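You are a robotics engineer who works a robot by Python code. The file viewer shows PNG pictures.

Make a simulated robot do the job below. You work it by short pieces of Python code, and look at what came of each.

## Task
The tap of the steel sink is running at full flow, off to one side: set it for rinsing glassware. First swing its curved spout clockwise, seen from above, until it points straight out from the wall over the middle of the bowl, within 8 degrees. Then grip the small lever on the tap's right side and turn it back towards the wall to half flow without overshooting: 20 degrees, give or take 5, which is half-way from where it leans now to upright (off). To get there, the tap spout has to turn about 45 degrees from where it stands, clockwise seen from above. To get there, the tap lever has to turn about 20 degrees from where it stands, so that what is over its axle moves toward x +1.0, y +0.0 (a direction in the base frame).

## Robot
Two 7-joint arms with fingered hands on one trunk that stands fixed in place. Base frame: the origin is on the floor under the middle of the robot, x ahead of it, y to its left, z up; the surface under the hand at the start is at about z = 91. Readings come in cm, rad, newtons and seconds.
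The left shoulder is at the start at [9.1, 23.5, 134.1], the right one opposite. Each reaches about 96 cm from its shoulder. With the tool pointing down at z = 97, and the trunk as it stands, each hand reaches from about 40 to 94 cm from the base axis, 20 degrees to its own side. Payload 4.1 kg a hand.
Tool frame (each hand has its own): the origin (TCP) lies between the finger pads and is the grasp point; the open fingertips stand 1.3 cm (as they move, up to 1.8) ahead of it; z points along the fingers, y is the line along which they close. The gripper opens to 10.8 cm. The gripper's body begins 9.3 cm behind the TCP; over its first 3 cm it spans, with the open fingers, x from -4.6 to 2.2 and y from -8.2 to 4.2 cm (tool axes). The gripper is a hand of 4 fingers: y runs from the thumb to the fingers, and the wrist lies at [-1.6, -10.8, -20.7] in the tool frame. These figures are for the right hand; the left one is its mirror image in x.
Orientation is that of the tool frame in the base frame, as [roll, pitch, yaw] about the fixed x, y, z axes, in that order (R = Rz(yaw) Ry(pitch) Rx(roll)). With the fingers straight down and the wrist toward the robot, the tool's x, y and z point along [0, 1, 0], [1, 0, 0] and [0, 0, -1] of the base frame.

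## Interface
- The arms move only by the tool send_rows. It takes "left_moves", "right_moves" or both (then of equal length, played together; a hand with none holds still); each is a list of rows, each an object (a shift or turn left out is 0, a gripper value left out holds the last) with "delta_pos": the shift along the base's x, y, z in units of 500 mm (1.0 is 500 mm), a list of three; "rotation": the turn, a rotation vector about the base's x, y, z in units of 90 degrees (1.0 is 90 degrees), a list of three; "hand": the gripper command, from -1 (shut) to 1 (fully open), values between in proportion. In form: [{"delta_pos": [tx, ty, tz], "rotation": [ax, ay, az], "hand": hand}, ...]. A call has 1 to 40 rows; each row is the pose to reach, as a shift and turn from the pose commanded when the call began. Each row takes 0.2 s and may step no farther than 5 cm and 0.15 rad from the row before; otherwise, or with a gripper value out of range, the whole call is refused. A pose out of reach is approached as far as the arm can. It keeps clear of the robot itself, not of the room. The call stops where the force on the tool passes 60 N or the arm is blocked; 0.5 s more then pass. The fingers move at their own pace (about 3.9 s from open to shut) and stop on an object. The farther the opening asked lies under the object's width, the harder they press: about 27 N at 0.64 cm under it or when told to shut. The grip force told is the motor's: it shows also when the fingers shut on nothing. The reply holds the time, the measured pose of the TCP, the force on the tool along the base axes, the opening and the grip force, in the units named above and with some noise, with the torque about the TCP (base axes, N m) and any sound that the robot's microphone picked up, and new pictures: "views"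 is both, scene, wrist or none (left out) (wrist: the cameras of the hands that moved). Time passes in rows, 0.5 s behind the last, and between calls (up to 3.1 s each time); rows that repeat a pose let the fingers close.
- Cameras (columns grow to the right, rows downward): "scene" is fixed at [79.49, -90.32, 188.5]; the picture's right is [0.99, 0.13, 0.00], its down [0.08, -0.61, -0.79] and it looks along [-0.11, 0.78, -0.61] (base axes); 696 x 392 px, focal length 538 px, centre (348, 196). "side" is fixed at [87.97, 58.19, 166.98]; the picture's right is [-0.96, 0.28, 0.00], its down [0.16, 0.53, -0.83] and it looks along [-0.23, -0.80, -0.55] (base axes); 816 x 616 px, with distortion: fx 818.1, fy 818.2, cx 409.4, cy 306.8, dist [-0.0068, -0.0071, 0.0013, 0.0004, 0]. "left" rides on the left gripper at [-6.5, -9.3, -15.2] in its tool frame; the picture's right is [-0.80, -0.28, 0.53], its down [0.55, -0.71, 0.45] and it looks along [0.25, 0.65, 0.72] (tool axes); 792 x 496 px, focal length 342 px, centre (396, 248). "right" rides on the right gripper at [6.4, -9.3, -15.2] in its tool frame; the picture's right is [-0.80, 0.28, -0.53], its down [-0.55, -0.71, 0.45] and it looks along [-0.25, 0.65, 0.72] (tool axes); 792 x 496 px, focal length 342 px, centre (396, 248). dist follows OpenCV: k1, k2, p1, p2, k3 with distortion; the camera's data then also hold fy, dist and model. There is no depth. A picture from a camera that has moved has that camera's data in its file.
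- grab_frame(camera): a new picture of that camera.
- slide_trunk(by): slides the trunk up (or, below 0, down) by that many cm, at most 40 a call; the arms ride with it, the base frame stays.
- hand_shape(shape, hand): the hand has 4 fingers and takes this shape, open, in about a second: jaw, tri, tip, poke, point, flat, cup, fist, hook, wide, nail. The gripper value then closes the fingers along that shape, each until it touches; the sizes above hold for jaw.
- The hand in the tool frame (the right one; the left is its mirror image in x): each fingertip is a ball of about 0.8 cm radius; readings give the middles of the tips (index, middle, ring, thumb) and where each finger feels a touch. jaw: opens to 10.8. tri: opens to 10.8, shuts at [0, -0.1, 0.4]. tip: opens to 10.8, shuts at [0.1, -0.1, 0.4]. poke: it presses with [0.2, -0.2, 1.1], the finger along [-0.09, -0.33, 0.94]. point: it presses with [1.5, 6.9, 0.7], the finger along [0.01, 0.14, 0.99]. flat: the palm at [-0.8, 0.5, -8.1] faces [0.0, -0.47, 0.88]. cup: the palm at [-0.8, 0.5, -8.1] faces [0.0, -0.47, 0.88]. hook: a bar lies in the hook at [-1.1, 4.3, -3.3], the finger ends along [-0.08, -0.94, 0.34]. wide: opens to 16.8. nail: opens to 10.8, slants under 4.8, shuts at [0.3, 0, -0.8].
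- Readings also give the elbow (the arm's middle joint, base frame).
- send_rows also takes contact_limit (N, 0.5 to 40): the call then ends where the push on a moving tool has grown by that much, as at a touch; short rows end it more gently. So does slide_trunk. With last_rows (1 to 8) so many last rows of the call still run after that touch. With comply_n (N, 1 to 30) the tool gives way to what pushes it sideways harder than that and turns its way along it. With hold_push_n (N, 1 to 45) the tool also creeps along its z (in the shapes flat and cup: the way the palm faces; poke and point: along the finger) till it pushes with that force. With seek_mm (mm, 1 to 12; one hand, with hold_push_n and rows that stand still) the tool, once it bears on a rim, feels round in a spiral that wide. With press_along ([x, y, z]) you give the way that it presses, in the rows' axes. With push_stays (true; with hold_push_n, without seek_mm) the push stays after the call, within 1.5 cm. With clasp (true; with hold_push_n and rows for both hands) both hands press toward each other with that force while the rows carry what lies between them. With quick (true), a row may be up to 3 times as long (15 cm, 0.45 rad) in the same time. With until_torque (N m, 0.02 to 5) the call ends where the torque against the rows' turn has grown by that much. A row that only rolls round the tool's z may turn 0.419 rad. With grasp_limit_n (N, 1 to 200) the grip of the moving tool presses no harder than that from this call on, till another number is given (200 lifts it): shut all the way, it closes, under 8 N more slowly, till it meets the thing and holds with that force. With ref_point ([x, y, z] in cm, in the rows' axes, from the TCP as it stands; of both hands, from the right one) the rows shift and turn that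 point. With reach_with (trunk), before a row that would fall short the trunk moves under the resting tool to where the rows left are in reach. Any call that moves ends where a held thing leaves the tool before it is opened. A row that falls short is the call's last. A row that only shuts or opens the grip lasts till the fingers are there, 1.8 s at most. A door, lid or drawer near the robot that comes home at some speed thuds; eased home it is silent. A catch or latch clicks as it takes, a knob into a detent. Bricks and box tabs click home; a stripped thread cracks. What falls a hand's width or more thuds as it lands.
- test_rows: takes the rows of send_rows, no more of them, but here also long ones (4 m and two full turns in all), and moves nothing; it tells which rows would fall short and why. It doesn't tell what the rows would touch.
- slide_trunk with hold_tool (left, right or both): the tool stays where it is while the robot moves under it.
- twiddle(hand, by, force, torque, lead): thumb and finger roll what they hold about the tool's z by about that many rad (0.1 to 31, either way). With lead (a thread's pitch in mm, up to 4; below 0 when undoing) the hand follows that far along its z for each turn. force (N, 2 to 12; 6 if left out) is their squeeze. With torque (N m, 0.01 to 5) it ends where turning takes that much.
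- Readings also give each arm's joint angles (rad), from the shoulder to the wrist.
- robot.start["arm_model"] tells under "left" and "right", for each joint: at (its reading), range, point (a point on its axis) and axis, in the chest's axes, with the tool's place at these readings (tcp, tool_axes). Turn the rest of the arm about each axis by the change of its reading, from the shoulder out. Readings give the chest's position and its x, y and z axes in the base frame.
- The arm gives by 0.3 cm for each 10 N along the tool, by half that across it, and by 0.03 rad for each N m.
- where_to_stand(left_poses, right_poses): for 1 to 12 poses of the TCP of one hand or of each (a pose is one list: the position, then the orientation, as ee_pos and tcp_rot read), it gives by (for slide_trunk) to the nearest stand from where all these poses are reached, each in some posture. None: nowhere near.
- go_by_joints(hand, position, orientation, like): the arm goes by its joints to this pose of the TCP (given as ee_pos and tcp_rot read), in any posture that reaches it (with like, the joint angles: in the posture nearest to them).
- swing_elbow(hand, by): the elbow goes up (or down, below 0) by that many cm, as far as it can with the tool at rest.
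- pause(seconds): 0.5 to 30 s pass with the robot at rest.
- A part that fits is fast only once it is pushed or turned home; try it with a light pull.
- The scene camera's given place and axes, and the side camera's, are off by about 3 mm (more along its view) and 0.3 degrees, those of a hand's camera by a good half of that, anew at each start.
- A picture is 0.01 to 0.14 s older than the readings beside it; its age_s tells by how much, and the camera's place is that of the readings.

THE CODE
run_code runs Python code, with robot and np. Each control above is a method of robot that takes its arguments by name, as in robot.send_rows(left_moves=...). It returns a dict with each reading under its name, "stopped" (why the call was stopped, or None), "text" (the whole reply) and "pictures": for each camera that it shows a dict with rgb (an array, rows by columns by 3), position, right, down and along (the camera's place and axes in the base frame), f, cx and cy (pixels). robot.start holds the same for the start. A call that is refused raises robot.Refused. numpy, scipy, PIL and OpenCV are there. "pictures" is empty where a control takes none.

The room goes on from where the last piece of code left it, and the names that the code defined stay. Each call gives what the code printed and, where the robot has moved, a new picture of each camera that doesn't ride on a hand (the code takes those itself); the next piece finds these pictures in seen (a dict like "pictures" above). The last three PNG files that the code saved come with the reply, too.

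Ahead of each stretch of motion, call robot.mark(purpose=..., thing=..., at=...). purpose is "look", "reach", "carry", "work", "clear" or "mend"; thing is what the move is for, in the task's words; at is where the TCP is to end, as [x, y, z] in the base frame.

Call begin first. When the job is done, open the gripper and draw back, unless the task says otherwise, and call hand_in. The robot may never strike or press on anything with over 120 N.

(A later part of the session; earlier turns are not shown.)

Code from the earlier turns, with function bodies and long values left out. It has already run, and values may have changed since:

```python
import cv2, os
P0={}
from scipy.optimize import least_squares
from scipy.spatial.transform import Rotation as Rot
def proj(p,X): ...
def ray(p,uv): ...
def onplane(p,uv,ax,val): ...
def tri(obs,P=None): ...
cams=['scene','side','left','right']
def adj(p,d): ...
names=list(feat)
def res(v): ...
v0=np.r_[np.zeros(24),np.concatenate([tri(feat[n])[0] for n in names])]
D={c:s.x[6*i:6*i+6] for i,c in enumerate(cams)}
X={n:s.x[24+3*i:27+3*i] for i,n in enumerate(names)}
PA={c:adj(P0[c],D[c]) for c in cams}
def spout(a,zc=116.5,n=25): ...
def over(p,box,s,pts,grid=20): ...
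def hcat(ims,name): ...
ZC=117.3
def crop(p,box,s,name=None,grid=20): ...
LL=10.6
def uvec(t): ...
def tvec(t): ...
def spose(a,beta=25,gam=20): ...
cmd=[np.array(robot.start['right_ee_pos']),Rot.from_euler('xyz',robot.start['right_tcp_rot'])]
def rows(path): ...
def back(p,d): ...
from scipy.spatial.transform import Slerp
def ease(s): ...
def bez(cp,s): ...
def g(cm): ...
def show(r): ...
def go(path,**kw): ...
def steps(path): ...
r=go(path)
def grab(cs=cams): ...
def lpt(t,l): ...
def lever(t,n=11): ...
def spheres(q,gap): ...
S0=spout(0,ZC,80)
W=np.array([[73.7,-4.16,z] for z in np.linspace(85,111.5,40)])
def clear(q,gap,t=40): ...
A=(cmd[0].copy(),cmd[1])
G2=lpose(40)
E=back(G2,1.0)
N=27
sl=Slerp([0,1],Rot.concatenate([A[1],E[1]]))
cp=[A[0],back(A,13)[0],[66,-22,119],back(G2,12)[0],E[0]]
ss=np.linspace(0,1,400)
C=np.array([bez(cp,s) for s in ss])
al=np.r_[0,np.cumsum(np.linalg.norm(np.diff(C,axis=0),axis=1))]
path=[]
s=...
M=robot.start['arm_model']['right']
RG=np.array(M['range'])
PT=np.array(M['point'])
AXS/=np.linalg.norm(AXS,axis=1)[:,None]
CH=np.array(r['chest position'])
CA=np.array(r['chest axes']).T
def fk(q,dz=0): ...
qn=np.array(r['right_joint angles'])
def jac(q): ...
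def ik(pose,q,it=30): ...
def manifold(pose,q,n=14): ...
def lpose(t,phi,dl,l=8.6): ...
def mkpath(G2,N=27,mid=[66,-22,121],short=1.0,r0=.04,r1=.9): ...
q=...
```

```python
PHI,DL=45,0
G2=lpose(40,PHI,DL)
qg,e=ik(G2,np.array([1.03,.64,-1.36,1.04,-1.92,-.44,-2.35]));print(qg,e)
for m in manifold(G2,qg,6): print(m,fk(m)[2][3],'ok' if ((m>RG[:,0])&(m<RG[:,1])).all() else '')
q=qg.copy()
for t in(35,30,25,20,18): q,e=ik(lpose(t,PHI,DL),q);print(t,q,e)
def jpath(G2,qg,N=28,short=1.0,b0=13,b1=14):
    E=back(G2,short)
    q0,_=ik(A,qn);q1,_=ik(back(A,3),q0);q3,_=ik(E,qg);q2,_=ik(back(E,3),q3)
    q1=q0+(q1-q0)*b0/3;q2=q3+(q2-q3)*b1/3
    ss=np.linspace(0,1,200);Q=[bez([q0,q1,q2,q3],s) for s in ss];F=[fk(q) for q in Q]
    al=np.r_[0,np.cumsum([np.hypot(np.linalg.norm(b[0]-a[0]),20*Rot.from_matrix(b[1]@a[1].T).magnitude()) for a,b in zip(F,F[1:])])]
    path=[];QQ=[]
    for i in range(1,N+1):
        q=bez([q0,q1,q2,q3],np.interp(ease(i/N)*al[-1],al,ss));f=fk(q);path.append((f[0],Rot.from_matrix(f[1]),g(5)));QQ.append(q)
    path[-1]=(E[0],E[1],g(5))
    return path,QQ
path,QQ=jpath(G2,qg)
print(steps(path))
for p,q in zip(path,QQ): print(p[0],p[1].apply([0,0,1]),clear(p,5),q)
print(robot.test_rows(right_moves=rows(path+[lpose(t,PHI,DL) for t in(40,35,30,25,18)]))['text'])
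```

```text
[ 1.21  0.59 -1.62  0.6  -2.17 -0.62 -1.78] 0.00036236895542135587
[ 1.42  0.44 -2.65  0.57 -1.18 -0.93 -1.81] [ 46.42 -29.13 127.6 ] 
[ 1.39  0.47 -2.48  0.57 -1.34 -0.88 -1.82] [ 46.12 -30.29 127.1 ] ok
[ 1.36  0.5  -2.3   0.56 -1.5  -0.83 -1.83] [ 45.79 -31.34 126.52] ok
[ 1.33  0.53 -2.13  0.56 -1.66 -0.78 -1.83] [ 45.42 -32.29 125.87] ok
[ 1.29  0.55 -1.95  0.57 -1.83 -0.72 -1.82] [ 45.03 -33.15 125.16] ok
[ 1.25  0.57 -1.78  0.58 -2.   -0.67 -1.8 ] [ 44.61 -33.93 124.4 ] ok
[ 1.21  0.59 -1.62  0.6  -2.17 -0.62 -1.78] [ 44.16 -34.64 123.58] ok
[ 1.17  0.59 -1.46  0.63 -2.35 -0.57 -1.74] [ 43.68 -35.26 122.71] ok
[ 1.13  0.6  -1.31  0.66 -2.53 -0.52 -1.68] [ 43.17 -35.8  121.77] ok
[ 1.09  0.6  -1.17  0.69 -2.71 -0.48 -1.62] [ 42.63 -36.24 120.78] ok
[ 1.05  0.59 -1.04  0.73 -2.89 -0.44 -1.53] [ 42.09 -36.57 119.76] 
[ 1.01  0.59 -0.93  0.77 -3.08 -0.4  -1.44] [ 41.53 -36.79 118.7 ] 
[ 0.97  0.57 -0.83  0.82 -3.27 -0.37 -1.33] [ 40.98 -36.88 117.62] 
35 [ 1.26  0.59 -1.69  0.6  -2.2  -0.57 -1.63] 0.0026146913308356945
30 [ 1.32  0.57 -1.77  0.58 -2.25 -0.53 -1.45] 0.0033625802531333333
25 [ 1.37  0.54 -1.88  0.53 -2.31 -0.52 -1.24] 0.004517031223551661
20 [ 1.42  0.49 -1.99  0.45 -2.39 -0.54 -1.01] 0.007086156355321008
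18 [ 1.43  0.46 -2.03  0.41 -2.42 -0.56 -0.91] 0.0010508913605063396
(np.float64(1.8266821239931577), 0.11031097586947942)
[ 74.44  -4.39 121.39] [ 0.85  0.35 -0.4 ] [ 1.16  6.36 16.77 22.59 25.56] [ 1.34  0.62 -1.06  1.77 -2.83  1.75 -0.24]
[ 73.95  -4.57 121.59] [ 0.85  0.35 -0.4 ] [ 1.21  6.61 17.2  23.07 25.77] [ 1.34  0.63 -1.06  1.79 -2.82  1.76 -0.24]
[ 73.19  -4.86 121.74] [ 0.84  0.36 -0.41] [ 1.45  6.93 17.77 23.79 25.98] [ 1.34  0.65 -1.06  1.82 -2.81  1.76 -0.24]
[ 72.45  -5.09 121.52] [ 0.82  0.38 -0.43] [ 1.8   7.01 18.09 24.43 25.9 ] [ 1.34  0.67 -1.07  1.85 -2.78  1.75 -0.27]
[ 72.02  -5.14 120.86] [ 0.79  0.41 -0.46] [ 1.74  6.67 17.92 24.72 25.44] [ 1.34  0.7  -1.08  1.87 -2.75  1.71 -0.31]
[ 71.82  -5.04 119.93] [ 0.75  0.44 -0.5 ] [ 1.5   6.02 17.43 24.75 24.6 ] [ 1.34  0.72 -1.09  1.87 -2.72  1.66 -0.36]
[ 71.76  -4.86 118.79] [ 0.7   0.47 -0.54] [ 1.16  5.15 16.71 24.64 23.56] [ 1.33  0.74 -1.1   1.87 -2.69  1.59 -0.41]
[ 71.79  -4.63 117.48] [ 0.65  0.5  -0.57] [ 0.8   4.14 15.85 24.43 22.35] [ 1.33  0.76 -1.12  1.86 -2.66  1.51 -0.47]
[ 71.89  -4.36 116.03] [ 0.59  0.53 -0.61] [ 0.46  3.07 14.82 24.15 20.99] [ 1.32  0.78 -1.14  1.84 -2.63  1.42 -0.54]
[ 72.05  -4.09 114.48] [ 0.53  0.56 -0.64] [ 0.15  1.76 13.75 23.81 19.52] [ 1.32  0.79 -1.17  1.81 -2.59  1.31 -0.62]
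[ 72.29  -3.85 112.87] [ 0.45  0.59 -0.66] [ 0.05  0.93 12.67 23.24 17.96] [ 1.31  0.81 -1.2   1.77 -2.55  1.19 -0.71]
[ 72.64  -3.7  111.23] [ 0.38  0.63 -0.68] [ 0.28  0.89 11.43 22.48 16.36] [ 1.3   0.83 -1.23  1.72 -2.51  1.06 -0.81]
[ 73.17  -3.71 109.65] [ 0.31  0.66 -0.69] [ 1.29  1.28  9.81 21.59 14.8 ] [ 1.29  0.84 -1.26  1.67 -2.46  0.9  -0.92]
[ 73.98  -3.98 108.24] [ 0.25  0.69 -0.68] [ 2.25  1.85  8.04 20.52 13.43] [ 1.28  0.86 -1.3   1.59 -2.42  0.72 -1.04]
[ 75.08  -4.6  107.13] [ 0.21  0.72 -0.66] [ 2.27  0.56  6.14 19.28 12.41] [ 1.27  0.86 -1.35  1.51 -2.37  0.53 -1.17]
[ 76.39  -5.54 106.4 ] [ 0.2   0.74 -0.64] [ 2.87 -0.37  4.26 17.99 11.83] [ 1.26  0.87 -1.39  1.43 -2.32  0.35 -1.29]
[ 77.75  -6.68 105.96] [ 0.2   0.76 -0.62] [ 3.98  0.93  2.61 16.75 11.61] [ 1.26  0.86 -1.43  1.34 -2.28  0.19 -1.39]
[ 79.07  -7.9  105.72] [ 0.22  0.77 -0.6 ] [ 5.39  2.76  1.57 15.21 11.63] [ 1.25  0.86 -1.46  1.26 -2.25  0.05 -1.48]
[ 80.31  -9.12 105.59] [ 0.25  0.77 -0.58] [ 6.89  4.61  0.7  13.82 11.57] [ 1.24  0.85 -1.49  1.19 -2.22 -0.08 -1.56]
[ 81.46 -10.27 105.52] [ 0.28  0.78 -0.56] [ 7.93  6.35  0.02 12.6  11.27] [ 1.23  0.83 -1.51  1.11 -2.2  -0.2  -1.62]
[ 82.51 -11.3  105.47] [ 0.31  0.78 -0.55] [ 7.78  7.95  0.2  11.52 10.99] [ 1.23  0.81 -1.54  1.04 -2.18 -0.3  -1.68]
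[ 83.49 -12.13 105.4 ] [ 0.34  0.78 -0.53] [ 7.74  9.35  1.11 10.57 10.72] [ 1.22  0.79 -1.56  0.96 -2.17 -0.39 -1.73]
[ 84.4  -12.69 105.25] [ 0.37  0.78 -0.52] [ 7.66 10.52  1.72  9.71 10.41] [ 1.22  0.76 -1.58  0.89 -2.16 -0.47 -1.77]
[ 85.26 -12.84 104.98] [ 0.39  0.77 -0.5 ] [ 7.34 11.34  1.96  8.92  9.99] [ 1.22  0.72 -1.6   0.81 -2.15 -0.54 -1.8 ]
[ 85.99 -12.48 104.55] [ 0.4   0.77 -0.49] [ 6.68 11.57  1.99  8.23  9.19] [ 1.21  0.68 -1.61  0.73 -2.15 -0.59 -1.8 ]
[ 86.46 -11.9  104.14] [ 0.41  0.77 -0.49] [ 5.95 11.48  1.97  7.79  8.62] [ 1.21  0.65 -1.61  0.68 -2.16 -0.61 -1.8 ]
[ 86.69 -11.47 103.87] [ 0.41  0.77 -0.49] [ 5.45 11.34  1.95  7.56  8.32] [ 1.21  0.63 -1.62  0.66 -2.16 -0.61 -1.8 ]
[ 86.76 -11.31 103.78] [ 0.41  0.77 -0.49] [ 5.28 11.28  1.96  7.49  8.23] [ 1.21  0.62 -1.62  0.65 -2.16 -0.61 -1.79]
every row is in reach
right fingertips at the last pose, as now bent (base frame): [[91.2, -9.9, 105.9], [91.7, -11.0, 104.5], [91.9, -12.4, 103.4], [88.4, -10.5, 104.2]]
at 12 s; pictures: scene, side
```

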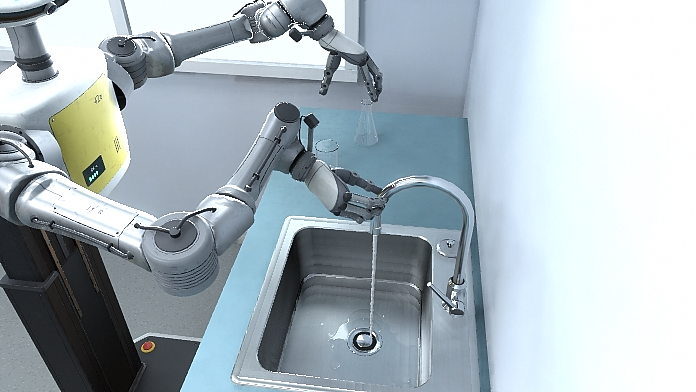

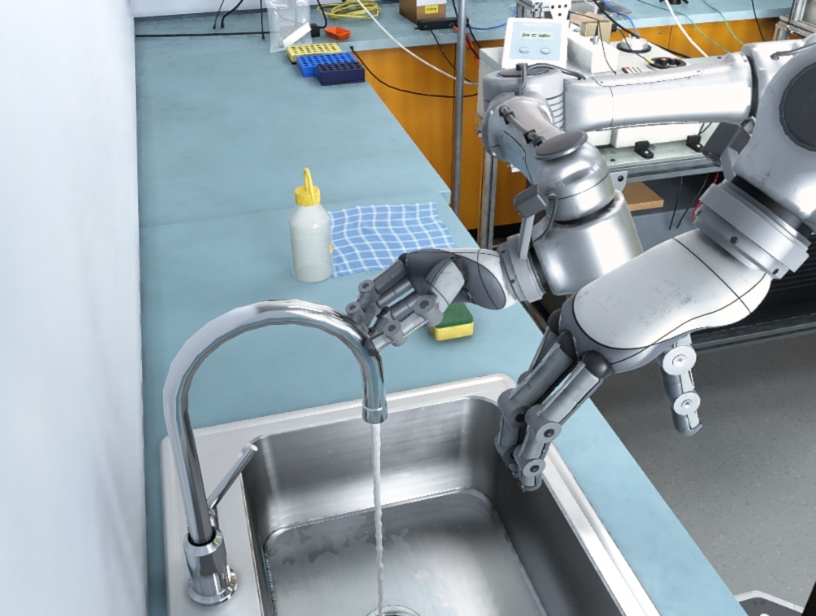

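```python
def combo(PHI,DL,mid,N=28):
    G2=lpose(40,PHI,DL)
    qg,e=ik(G2,np.array([1.25,.57,-1.78,.6,-1.95,-.65,-1.8]))
    jp,QQ=jpath(G2,qg,N);E=jp[-1]
    cp=[A[0],back(A,11)[0],mid,back(G2,12)[0],E[0]]
    ss=np.linspace(0,1,200);C=np.array([bez(cp,s) for s in ss]);al=np.r_[0,np.cumsum(np.linalg.norm(np.diff(C,axis=0),axis=1))]
    return [(bez(cp,np.interp(ease((i+1)/N)*al[-1],al,ss)),jp[i][1],g(5)) for i in range(N)]
cands={}
for PHI,DL,mid in[(45,0,[68,-18,116]),(48,-10,[68,-18,116]),(50,-5,[68,-18,116])]:
    path=combo(PHI,DL,mid);cands[PHI,DL]=path
    full=path+[lpose(t,PHI,DL) for t in(40,35,30,25,18)]
    print(PHI,DL,steps(path),robot.test_rows(right_moves=rows(full))['text'])
    q=qn.copy()
    for i,p in enumerate(full):
        q,e=ik(p,q)
        if i%2==0: print(p[0],clear(p,5),q,fk(q)[2][3])
```

```text
45 0 (np.float64(1.9539767399225356), 0.11876660376229714) every row is in reach
right fingertips at the last pose, as now bent (base frame): [[91.2, -9.9, 105.9], [91.7, -11.0, 104.5], [91.9, -12.4, 103.4], [88.4, -10.5, 104.2]]
[ 74.49  -4.37 121.37] [ 1.15  6.34 16.72 22.54 25.54] [ 1.34  0.62 -1.07  1.77 -2.83  1.75 -0.24] [ 45.64 -34.31 130.48]
[ 73.61  -4.78 121.74] [ 1.25  6.88 17.5  23.36 25.99] [ 1.34  0.65 -1.06  1.8  -2.8   1.75 -0.25] [ 45.41 -35.15 130.89]
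[ 72.06  -5.77 122.21] [ 2.12  8.14 18.79 24.65 26.81] [ 1.35  0.72 -1.05  1.87 -2.72  1.71 -0.34] [ 44.59 -37.63 132.09]
[ 70.32  -7.71 122.16] [ 3.85  9.83 19.9  26.04 26.98] [ 1.34  0.83 -1.04  1.94 -2.61  1.61 -0.47] [ 42.89 -41.38 133.41]
[ 69.66 -10.47 120.84] [ 5.54 10.31 19.43 26.34 25.85] [ 1.31  0.96 -1.04  1.95 -2.48  1.42 -0.66] [ 40.24 -45.62 134.21]
[ 70.64 -13.02 118.57] [ 6.85  9.87 17.29 24.71 23.68] [ 1.27  1.06 -1.06  1.86 -2.33  1.15 -0.94] [ 37.76 -48.72 134.37]
[ 72.74 -14.89 115.98] [ 8.07  9.67 14.25 21.8  21.09] [ 1.23  1.1  -1.11  1.67 -2.09  0.84 -1.35] [ 36.48 -50.09 133.67]
[ 75.43 -15.97 113.38] [ 9.14  9.95 10.91 18.68 18.52] [ 1.14  1.07 -1.14  1.44 -1.69  0.54 -1.96] [ 36.28 -50.08 130.63]
[ 78.35 -16.27 110.92] [ 9.89 10.52  7.91 15.94 16.42] [ 0.96  0.95 -0.99  1.26 -1.34  0.4  -2.62] [ 36.07 -48.53 123.7 ]
[ 81.13 -15.82 108.71] [10.91 10.95  5.52 12.9  14.78] [ 0.81  0.76 -0.75  1.1  -1.16  0.39 -3.16] [ 35.78 -44.56 116.34]
[ 83.48 -14.77 106.83] [ 9.76 11.3   3.7  10.49 12.43] [ 0.75  0.56 -0.52  0.96 -1.06  0.43 -3.63] [ 35.85 -39.02 111.26]
[ 85.2  -13.43 105.37] [ 7.8  11.57  2.45  8.87 10.57] [ 0.74  0.39 -0.34  0.82 -0.97  0.5  -4.04] [ 36.31 -33.73 108.88]
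[ 86.24 -12.18 104.36] [ 6.3  11.5   1.99  7.98  9.09] [ 0.76  0.29 -0.23  0.71 -0.91  0.56 -4.33] [ 37.   -30.14 108.43]
[ 86.7  -11.42 103.84] [ 5.4  11.32  1.95  7.54  8.3 ] [ 0.78  0.26 -0.2   0.66 -0.88  0.58 -4.41] [ 37.51 -28.84 108.7 ]
[ 87.17 -10.55 103.29] [ 4.41 11.02  1.95  7.08  7.74] [ 0.8   0.23 -0.18  0.6  -0.87  0.59 -4.46] [ 38.06 -27.72 109.14]
[ 88.4  -10.55 104.15] [ 3.75 10.72  0.5   5.56  9.47] [ 0.87  0.31 -0.34  0.56 -0.95  0.55 -4.13] [ 39.92 -29.34 111.95]
[ 90.04 -10.55 104.88] [ 3.52 11.67 -1.29  3.74 10.78] [ 1.03  0.34 -0.49  0.36 -1.    0.61 -3.84] [ 43.05 -28.56 117.06]
48 -10 (np.float64(1.9680720083048524), 0.13295723599992734) every row is in reach
right fingertips at the last pose, as now bent (base frame): [[91.3, -10.2, 106.0], [91.7, -11.2, 104.4], [91.6, -12.5, 103.2], [88.4, -10.2, 104.3]]
[ 74.49  -4.37 121.37] [ 1.15  6.34 16.73 22.54 25.54] [ 1.34  0.62 -1.07  1.77 -2.83  1.75 -0.24] [ 45.64 -34.31 130.48]
[ 73.61  -4.78 121.74] [ 1.26  6.88 17.51 23.35 26.  ] [ 1.34  0.65 -1.06  1.8  -2.8   1.75 -0.26] [ 45.4  -35.2  130.92]
[ 72.04  -5.78 122.21] [ 2.15  8.14 18.81 24.66 26.8 ] [ 1.35  0.72 -1.05  1.87 -2.71  1.7  -0.35] [ 44.56 -37.71 132.13]
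[ 70.29  -7.73 122.13] [ 3.91  9.81 19.91 26.05 26.91] [ 1.34  0.84 -1.03  1.93 -2.58  1.6  -0.49] [ 42.82 -41.51 133.4 ]
[ 69.6  -10.48 120.75] [ 5.64 10.39 19.34 26.38 25.68] [ 1.3   0.97 -1.02  1.93 -2.44  1.4  -0.69] [ 40.11 -45.8  134.08]
[ 70.48 -13.03 118.39] [ 7.02 10.01 17.18 24.7  23.36] [ 1.25  1.06 -1.03  1.83 -2.26  1.13 -0.99] [ 37.58 -48.92 133.99]
[ 72.45 -14.92 115.68] [ 8.33  9.88 14.02 21.87 20.54] [ 1.19  1.1  -1.07  1.62 -1.95  0.82 -1.47] [ 36.22 -50.31 132.61]
[ 75.04 -16.05 112.95] [ 9.39 10.17 10.7  18.89 17.76] [ 1.03  1.04 -1.02  1.38 -1.51  0.56 -2.17] [ 35.56 -50.21 127.37]
[ 77.9  -16.38 110.38] [ 9.95 10.52  7.77 16.32 15.59] [ 0.85  0.89 -0.83  1.23 -1.26  0.45 -2.73] [ 34.82 -47.96 119.7 ]
[ 80.69 -15.95 108.14] [10.83 10.69  5.45 13.48 13.92] [ 0.73  0.69 -0.62  1.1  -1.14  0.41 -3.19] [ 34.35 -43.4  113.04]
[ 83.11 -14.89 106.31] [10.37 10.86  3.71 11.11 12.  ] [ 0.68  0.49 -0.41  0.97 -1.06  0.41 -3.63] [ 34.29 -37.4  108.47]
[ 84.93 -13.51 104.98] [ 8.43 11.06  2.48  9.49  9.01] [ 0.68  0.31 -0.21  0.85 -0.98  0.45 -4.03] [ 34.66 -31.57 106.37]
[ 86.08 -12.23 104.13] [ 6.88 10.82  2.01  8.55  6.66] [ 0.7   0.2  -0.08  0.76 -0.92  0.51 -4.33] [ 35.29 -27.54 106.08]
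[ 86.62 -11.44 103.72] [ 5.95 10.67  1.95  8.06  5.9 ] [ 0.72  0.16 -0.04  0.7  -0.89  0.53 -4.43] [ 35.84 -26.16 106.46]
[ 87.17 -10.55 103.29] [ 4.89 10.25  1.95  7.51  5.46] [ 0.75  0.14 -0.02  0.65 -0.88  0.54 -4.48] [ 36.48 -25.15 107.05]
[ 88.4  -10.55 104.15] [4.31 9.81 0.53 6.11 9.38] [ 0.79  0.24 -0.21  0.67 -0.98  0.43 -4.09] [ 37.89 -28.05 109.  ]
[ 90.04 -10.55 104.88] [ 4.13 10.44 -0.76  4.41 10.85] [ 0.92  0.35 -0.46  0.57 -1.08  0.42 -3.63] [ 40.81 -30.28 113.59]
50 -5 (np.float64(1.9734195909868673), 0.11865629942465836) every row is in reach
right fingertips at the last pose, as now bent (base frame): [[91.2, -10.0, 106.0], [91.7, -11.0, 104.5], [91.8, -12.3, 103.2], [88.4, -10.3, 104.2]]
[ 74.49  -4.37 121.37] [ 1.15  6.34 16.73 22.54 25.54] [ 1.34  0.62 -1.07  1.77 -2.83  1.75 -0.24] [ 45.64 -34.31 130.48]
[ 73.61  -4.78 121.74] [ 1.26  6.88 17.51 23.36 25.99] [ 1.34  0.65 -1.06  1.81 -2.8   1.75 -0.26] [ 45.4  -35.18 130.89]
[ 72.03  -5.79 122.21] [ 2.14  8.13 18.8  24.67 26.79] [ 1.35  0.72 -1.05  1.87 -2.72  1.7  -0.34] [ 44.55 -37.73 132.06]
[ 70.3   -7.76 122.13] [ 3.89  9.79 19.87 26.06 26.9 ] [ 1.34  0.84 -1.03  1.94 -2.6   1.6  -0.47] [ 42.79 -41.55 133.28]
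[ 69.65 -10.53 120.75] [ 5.57 10.33 19.32 26.35 25.66] [ 1.3   0.97 -1.02  1.95 -2.47  1.4  -0.66] [ 40.07 -45.86 133.93]
[ 70.61 -13.09 118.42] [ 6.9   9.9  17.16 24.72 23.37] [ 1.25  1.07 -1.04  1.85 -2.31  1.12 -0.93] [ 37.49 -49.01 133.92]
[ 72.65 -15.   115.75] [ 8.18  9.74 14.1  21.86 20.64] [ 1.19  1.1  -1.08  1.65 -2.04  0.81 -1.36] [ 36.08 -50.46 132.93]
[ 75.29 -16.16 113.07] [ 9.27 10.07 10.82 18.81 17.93] [ 1.08  1.07 -1.09  1.42 -1.62  0.51 -2.  ] [ 35.64 -50.48 129.04]
[ 78.18 -16.53 110.53] [10.01 10.61  7.9  16.09 15.75] [ 0.89  0.92 -0.91  1.25 -1.28  0.4  -2.65] [ 35.1  -48.46 121.23]
[ 80.98 -16.12 108.28] [11.03 10.97  5.58 13.18 14.07] [ 0.75  0.71 -0.65  1.09 -1.12  0.4  -3.19] [ 34.74 -43.65 113.8 ]
[ 83.38 -15.06 106.43] [10.26 11.23  3.82 10.69 12.11] [ 0.7   0.5  -0.42  0.93 -1.02  0.46 -3.67] [ 35.01 -37.44 109.26]
[ 85.15 -13.63 105.05] [ 8.26 11.44  2.55  8.99  9.3 ] [ 0.72  0.33 -0.24  0.78 -0.93  0.54 -4.08] [ 35.83 -31.9  107.67]
[ 86.21 -12.29 104.17] [ 6.68 11.33  2.03  8.04  6.91] [ 0.75  0.23 -0.13  0.66 -0.86  0.61 -4.38] [ 36.88 -28.35 107.88]
[ 86.7  -11.48 103.74] [ 5.73 11.13  1.95  7.59  6.17] [ 0.78  0.21 -0.1   0.59 -0.83  0.64 -4.46] [ 37.52 -27.12 108.4 ]
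[ 87.17 -10.55 103.29] [ 4.68 10.87  1.95  7.12  5.72] [ 0.81  0.18 -0.09  0.54 -0.81  0.65 -4.51] [ 38.15 -26.1  109.02]
[ 88.4  -10.55 104.15] [ 4.06 11.13  0.51  5.69  9.38] [ 0.85  0.26 -0.23  0.54 -0.9   0.56 -4.18] [ 39.42 -27.91 110.92]
[ 90.04 -10.55 104.88] [ 3.85 11.77 -1.03  3.98 10.81] [ 0.98  0.32 -0.4   0.41 -0.98  0.58 -3.83] [ 42.12 -28.43 115.25]
at 12 s; pictures: scene, side
```

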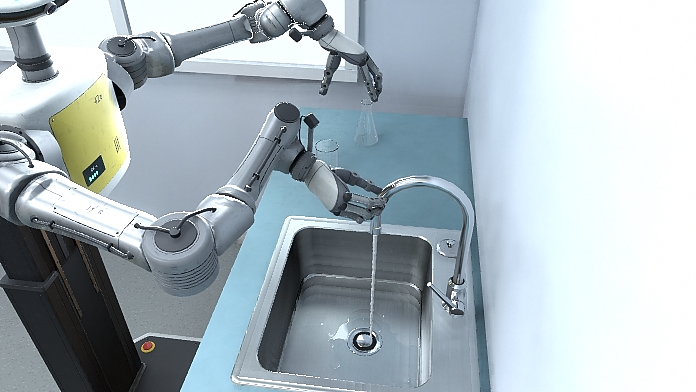

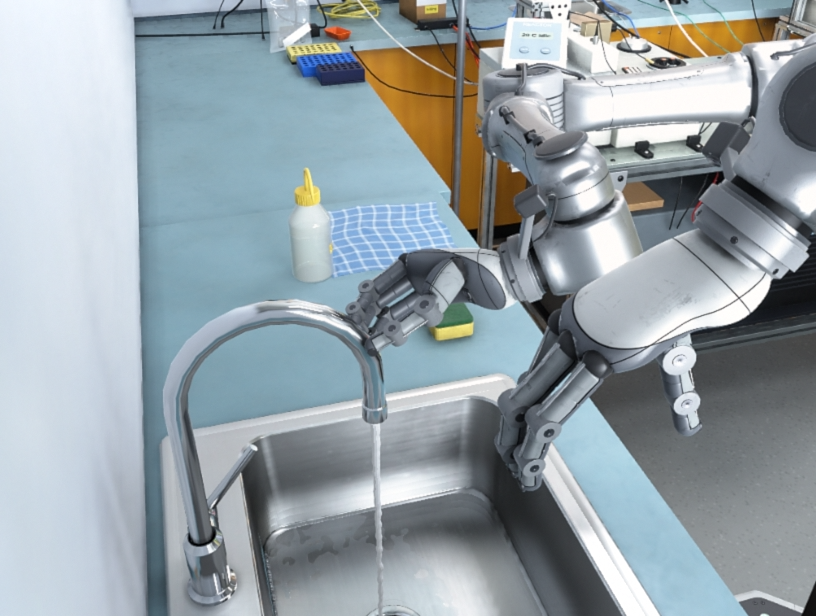

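```python
PHI,DL=45,0
base=cands[45,0];N=len(base);sl=Slerp([0,1],Rot.concatenate([A[1],base[-1][1]]))
opts={}
for w in(0.2,0.3,0.4,0.5,0.6,0.7,0.8):
    path=[]
    for i,p in enumerate(base):
        d=sl(ease((i+1)/N));path.append((p[0],Slerp([0,1],Rot.concatenate([d,p[1]]))(w),p[2]))
    q=qn.copy();Q=[]
    for p in path: q,e=ik(p,q);Q.append(q)
    Q=np.array(Q);opts[w]=path
    print(w,'len %.2f maxstep %.2f'%(np.linalg.norm(np.diff(Q,axis=0),axis=1).sum(),np.abs(np.diff(Q,axis=0)).max()),Q[-1],'q5',Q[6:,4].min().round(2),Q[:,4].max().round(2),np.min([clear(p,5) for p in path[4:]],0),robot.test_rows(right_moves=rows(path+[lpose(t,PHI,DL) for t in(40,35,30,25,18)]))['text'][:60].split('\n')[0])
```

```text
0.2 len 3.77 maxstep 0.15 [ 0.79  0.46 -0.43  1.06 -4.29 -0.35 -0.63] q5 -4.3 -2.82 [2.05 8.1  1.96 7.49 8.23] right hand would fall short: row 11, 12, 13, 14, 15, 16, 17,
0.3 len 3.54 maxstep 0.15 [ 0.84  0.52 -0.54  1.03 -4.03 -0.31 -0.79] q5 -4.03 -2.79 [2.06 8.1  1.96 7.49 8.23] every row is in reach
0.4 len 3.45 maxstep 0.16 [ 0.88  0.56 -0.64  0.98 -3.76 -0.31 -0.98] q5 -3.76 -2.76 [2.06 8.11 1.95 7.49 8.23] every row is in reach
0.5 len 3.43 maxstep 0.18 [ 0.93  0.59 -0.76  0.91 -3.45 -0.33 -1.19] q5 -3.45 -2.68 [2.07 8.11 1.95 7.49 8.23] every row is in reach
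0.6 len 3.48 maxstep 0.19 [ 1.    0.62 -0.93  0.82 -3.08 -0.38 -1.42] q5 -3.08 -2.51 [2.08 8.12 1.95 7.49 8.23] every row is in reach
0.7 len 3.68 maxstep 0.20 [ 1.11  0.63 -1.27  0.71 -2.57 -0.5  -1.67] q5 -2.69 -2.23 [2.09 8.12 1.95 7.49 8.23] every row is in reach
0.8 len 6.24 maxstep 0.64 [ 0.78  0.25 -0.19  0.65 -0.89  0.58 -4.41] q5 -2.66 -0.89 [2.1  8.13 1.95 7.49 8.23] every row is in reach
at 12 s; pictures: scene, side
```

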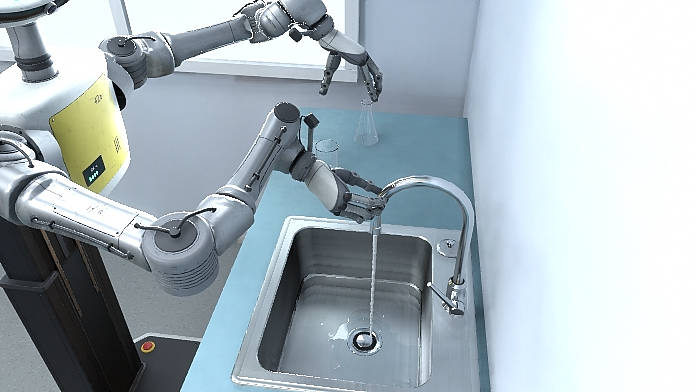

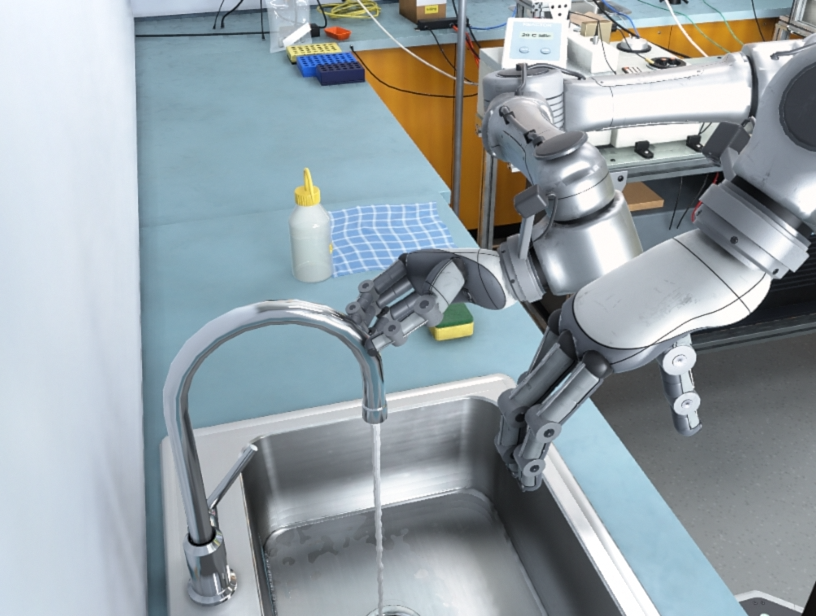

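```python
w=.65
path=[(p[0],Slerp([0,1],Rot.concatenate([sl(ease((i+1)/N)),p[1]]))(w),p[2]) for i,p in enumerate(base)]
t=robot.test_rows(right_moves=rows(path+[lpose(t,PHI,DL) for t in(40,35,30,25,18)]))['text'];assert t.startswith('every row')
robot.mark(purpose='clear',thing='tap spout',at=A[0].tolist())
r=go([(A[0],A[1],g(5))])
assert r['right_finger_gap']>4.3
t=robot.test_rows(right_moves=rows(path+[lpose(t,PHI,DL) for t in(40,35,30,25,18)]))['text'];assert t.startswith('every row'),t
robot.mark(purpose='reach',thing='tap lever',at=lpose(40,PHI,DL)[0].tolist())
r=go(path)
P=grab()
def tipsw(r): return np.array(r['right_ee_pos'])+Rot.from_euler('xyz',r['right_tcp_rot']).apply(r['right_fingertips'])
pts=np.vstack([lever(40),tipsw(r),spout(0,ZC)])
hcat([over(P['scene'],(380,240,480,340),7,pts,10),over(P['side'],(160,380,340,560),4,pts)],'a.png')
hcat([over(P['left'],(580,20,760,190),4,pts),over(P['right'],(300,200,540,440),4,pts)],'b.png')
```

```text
clock: 14.9
left_ee_pos: [64.59, 22.49, 130.13]
left_tcp_rot: [-3.139, 0.0, 1.569]
left_force: [0.5, 0.3, -0.7]
left_mean force: [0.03, -0.07, 0.0]
left_wrist_torque: [0.0, 0.0, 0.0]
left_finger_gap: 10.76
left_grip_force: 0.0
left_shape: jaw
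left_fingertips: [[-0.86, 6.08, 0.44], [0.99, 6.13, 0.42], [2.68, 6.17, -0.01], [0.67, -6.08, 0.17]]
left_joint angles: [1.276, 1.105, -0.756, 2.089, 1.173, -1.669, 1.145]
left_elbow: [36.54, 50.13, 135.94]
right_ee_pos: [74.36, -4.49, 121.55]
right_tcp_rot: [-2.788, -1.13, 0.004]
right_force: [1.0, 0.3, -0.6]
right_mean force: [-0.39, -0.15, 0.08]
right_wrist_torque: [-0.01, 0.01, 0.0]
right_finger_gap: 4.79
right_grip_force: 0.0
right_shape: jaw
right_fingertips: [[0.89, 3.34, 0.37], [-1.03, 3.19, 0.52], [-2.67, 3.28, 0.03], [-0.24, -3.31, 0.27]]
right_joint angles: [1.347, 0.627, -1.063, 1.796, -2.82, 1.772, -0.232]
right_elbow: [45.76, -34.88, 130.74]
right joints allow a turn about the tool's z of: [3.84, -1.222]
trunk travel left (down, up): [-83.3, 10.7]
chest position: [0.6, 0.11, 132.63]
chest axes: [[1.0, 0.0, -0.0047], [0.0, 1.0, -0.0008], [0.0047, 0.0008, 1.0]]
clock: 21.5
left_ee_pos: [64.52, 22.33, 130.07]
left_tcp_rot: [-3.139, 0.0, 1.57]
left_force: [0.3, -1.0, 0.0]
left_wrist_torque: [0.01, 0.02, 0.0]
left_finger_gap: 10.76
left_grip_force: 0.0
left_shape: jaw
left_fingertips: [[-0.86, 6.08, 0.44], [0.99, 6.13, 0.42], [2.68, 6.17, -0.01], [0.67, -6.08, 0.17]]
left_joint angles: [1.276, 1.107, -0.756, 2.089, 1.173, -1.67, 1.145]
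left_elbow: [36.54, 50.13, 135.94]
right_ee_pos: [86.66, -11.51, 103.76]
right_tcp_rot: [2.215, -0.632, 2.236]
right_force: [0.1, -1.0, 0.4]
right_wrist_torque: [0.02, 0.01, -0.01]
right_finger_gap: 4.81
right_grip_force: 0.0
right_shape: jaw
right_fingertips: [[0.89, 3.34, 0.37], [-1.03, 3.19, 0.52], [-2.67, 3.28, 0.03], [-0.24, -3.31, 0.27]]
right_joint angles: [1.114, 0.661, -1.299, 0.763, -2.485, -0.492, -1.735]
right_elbow: [42.54, -38.3, 122.03]
right joints allow a turn about the tool's z of: [2.443, -0.349]
trunk travel left (down, up): [-83.3, 10.7]
chest position: [0.56, 0.09, 132.67]
chest axes: [[1.0, 0.0, -0.005], [0.0, 1.0, -0.0002], [0.005, 0.0002, 1.0]]
at 21 s; pictures: scene, side, a.png, b.png
```

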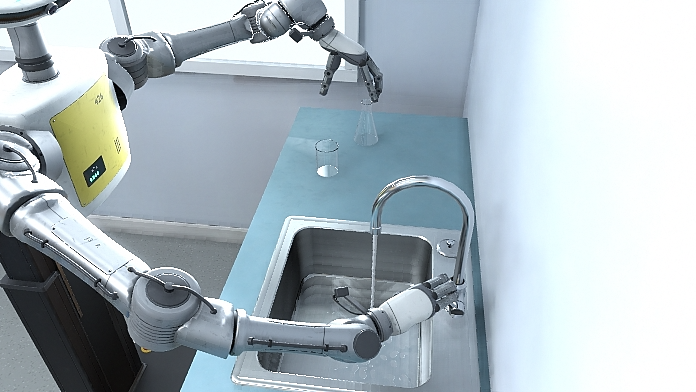

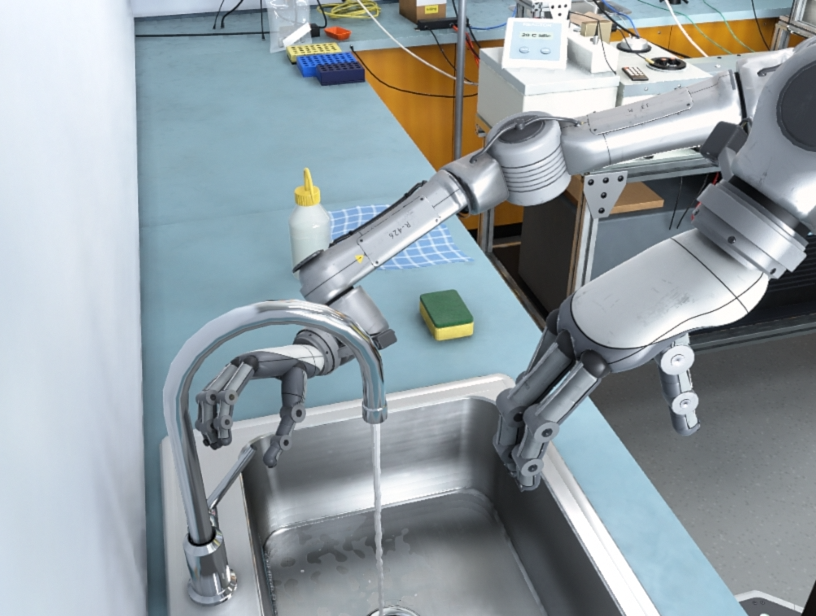

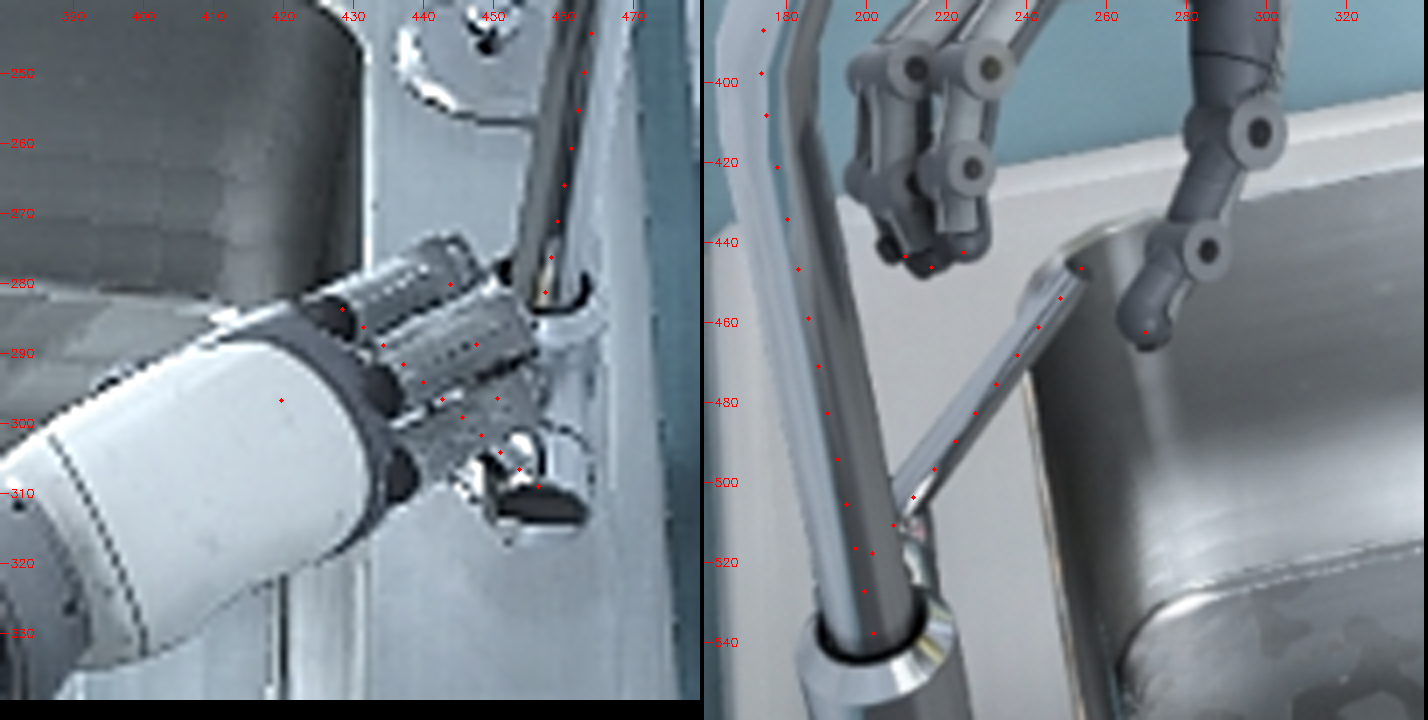

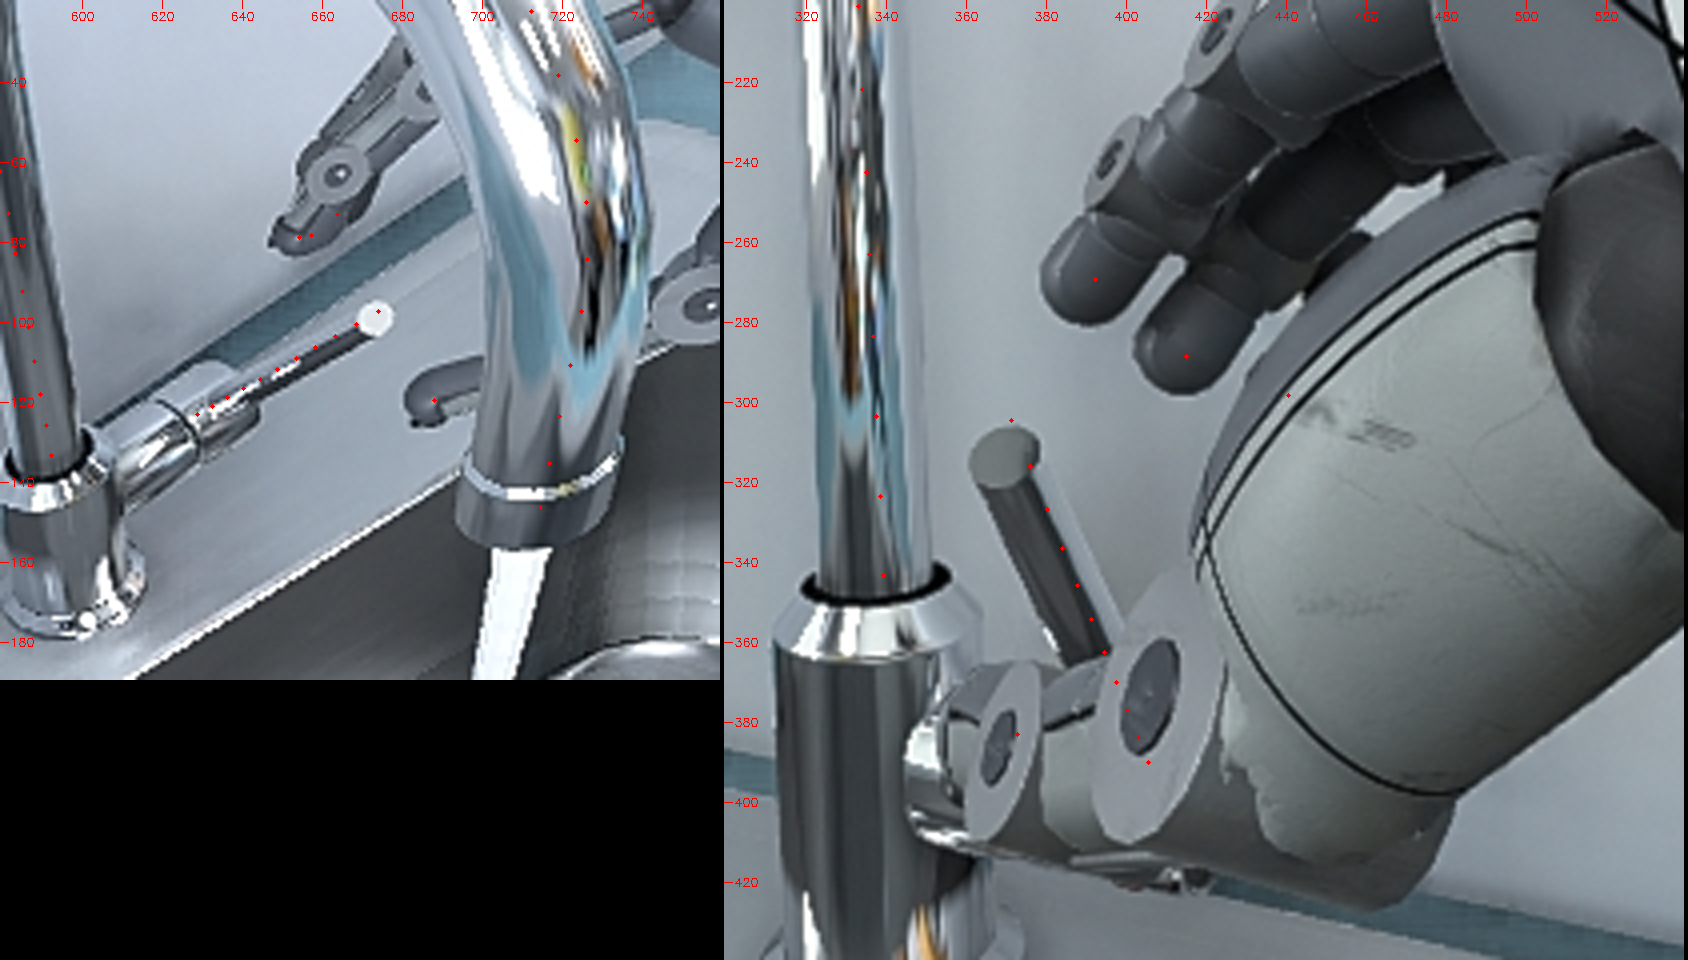

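```python
P2={c:robot.grab_frame(camera=c) for c in cams};r2=P2['right'];P2={c:P2[c]['pictures'][c] for c in cams}
print(r2.keys())
TW=tipsw(r)
obs2={'right':{'levtip':(369.6,313.7),'collar':(337.3,344.5)},'left':{'levtip':(673.2,98.8),'collar':(591.5,132.5)}}
known={'side':[(0,(224.7,440)),(1,(215.5,443.5)),(3,(269.6,460.5))],'left':[(0,(653,78)),(3,(685.5,119.5))],'right':[(0,(389.5,270)),(1,(413,287.5))]}
def res2(v):
    rr=list(res(v));X={n:v[24+3*i:27+3*i] for i,n in enumerate(names)}
    for i,c in enumerate(cams):
        q=adj(P2[c],v[6*i:6*i+6])
        for n,uv in obs2.get(c,{}).items(): rr+=list((proj(q,X[n])[0]-uv)/1.2)
        for k,uv in known.get(c,[]): rr+=list((proj(q,TW[k])[0]-uv)/1.8)
    return np.array(rr)
s2=least_squares(res2,s.x);D={c:s2.x[6*i:6*i+6] for i,c in enumerate(cams)};X={n:s2.x[24+3*i:27+3*i] for i,n in enumerate(names)}
print(s2.cost,D,X)
PA={c:adj(P0[c],D[c]) for c in cams}
print('root',tri(dict(scene=(453,305.5),side=(210.5,505),left=(633,121.5)),PA))
print('cap',onplane(PA['scene'],(456.3,311.3),0,X['collar'][0]))
print(cmd[0],r['right_ee_pos'])
```

```text
dict_keys(['stopped', 'text', 'taken', 'pictures'])
Traceback (most recent call last):
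  File "code16", line 13, in <module>
    s2=least_squares(res2,s.x);D={c:s2.x[6*i:6*i+6] for i,c in enumerate(cams)};X={n:s2.x[24+3*i:27+3*i] for i,n in enumerate(names)}
                          ^^^
AttributeError: 'numpy.float64' object has no attribute 'x'
at 21 s; pictures: none, as the robot has not moved
```

```python
s2=least_squares(res2,v0);D={c:s2.x[6*i:6*i+6] for i,c in enumerate(cams)};X={n:s2.x[24+3*i:27+3*i] for i,n in enumerate(names)}
print(s2.cost,D,X)
PA={c:adj(P0[c],D[c]) for c in cams}
print('root',tri(dict(scene=(453,305.5),side=(210.5,505),left=(633,121.5)),PA))
print('cap',onplane(PA['scene'],(456.3,311.3),0,X['collar'][0]))
print(cmd[0],r['right_ee_pos'],res2(s2.x)[-22:])
```

```text
9.56667646441949 {'scene': array([-0.03, -0.01, -0.14, -0.06,  0.04, -0.  ]), 'side': array([-0.07, -0.05,  0.18,  0.16, -0.13, -0.13]), 'left': array([ 0.03,  0.21,  0.2 , -0.17, -0.02,  0.14]), 'right': array([ 0.26, -0.05,  0.25, -0.15, -0.25, -0.26])} {'levtip': array([ 85.89, -10.84, 104.4 ]), 'collar': array([92.71, -4.24, 99.55]), 'base': array([92.71, -4.24, 91.4 ]), 'nozzle': array([ 79.3 , -17.72, 111.59]), 'nozring': array([ 79.3 , -17.71, 113.31]), 'drain': array([72.06, -4.35, 73.75]), 'plug': array([91.93, 14.79, 93.3 ])}
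root (array([91.61, -9.99, 97.75]), array([-0.9 , -0.84, -0.64,  0.8 ,  0.86, -0.5 ]))
cap [ 92.71 -10.35  96.15]
[ 86.76 -11.31 103.78] [86.66, -11.51, 103.76] [-0.33  0.43  0.43  0.58 -0.02  0.17  0.54 -0.66  0.4  -0.4   0.29 -0.34  0.95 -0.73  0.43 -0.46  0.56 -0.34  0.31 -0.44  0.07  0.74]
at 21 s; pictures: none, as the robot has not moved
```

```python
AX=np.array([92.71,-4.24]);ZC=117.0
def lpt(t,l): return np.array([92.71,-9.85-0.99*l/LL,96.28])+uvec(t)*l
cmd[0]=cmd[0]+np.array([-0.12,-0.18,0.0])
def LP(t): return back(lpose(t,PHI,DL,8.5),0.1)
G2=LP(40);p0=cmd[0].copy();sl=Slerp([0,1],Rot.concatenate([cmd[1],G2[1]]))
path=[(p0+(G2[0]-p0)*ease(k),sl(k),g(5-1.6*k)) for k in(1/3,2/3,1)]+[(G2[0],G2[1],-1)]
robot.mark(purpose='reach',thing='tap lever',at=G2[0].tolist())
r=go(path,grasp_limit_n=10)
P=grab()
def look(t):
    pts=np.vstack([lever(t),[lpt(a,LL) for a in(40,25,20,15)]])
    hcat([over(P['scene'],(380,240,480,340),7,pts,10),over(P['side'],(160,400,300,540),6,pts,10)],'a.png')
    hcat([over(P['left'],(590,40,720,160),7,pts,10),over(P['right'],(300,220,500,420),4,pts)],'b.png')
look(40)
```

```text
clock: 25.5
left_ee_pos: [64.51, 22.38, 130.07]
left_tcp_rot: [-3.139, 0.0, 1.57]
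left_force: [0.0, 0.4, 0.2]
left_wrist_torque: [0.0, 0.01, -0.01]
left_finger_gap: 10.76
left_grip_force: 0.1
left_shape: jaw
left_fingertips: [[-0.86, 6.08, 0.44], [0.99, 6.13, 0.42], [2.68, 6.17, -0.01], [0.67, -6.08, 0.17]]
left_joint angles: [1.276, 1.107, -0.756, 2.089, 1.173, -1.67, 1.145]
left_elbow: [36.65, 49.94, 135.96]
right_ee_pos: [87.25, -10.53, 103.06]
right_tcp_rot: [2.219, -0.632, 2.23]
right_force: [-0.5, 1.2, 0.3]
right_wrist_torque: [0.0, 0.03, -0.02]
right_finger_gap: 0.53
right_grip_force: 7.2
right_shape: jaw
right_fingertips: [[0.94, 0.73, 0.36], [-0.92, 1.01, 0.36], [-2.73, 0.36, 0.03], [0.04, -1.37, 0.34]]
right_touch: [[0.64, 0.39, -0.05], [-0.78, 0.47, 0.6], -, [0.05, -0.6, 0.29]]
right_joint angles: [1.119, 0.616, -1.304, 0.698, -2.501, -0.513, -1.719]
right_elbow: [42.69, -36.83, 121.51]
right joints allow a turn about the tool's z of: [2.269, -0.349]
trunk travel left (down, up): [-83.3, 10.7]
chest position: [0.57, 0.14, 132.67]
chest axes: [[1.0, 0.0001, -0.0051], [-0.0001, 1.0, -0.0006], [0.0051, 0.0006, 1.0]]
at 25 s; pictures: scene, side, a.png, b.png
```

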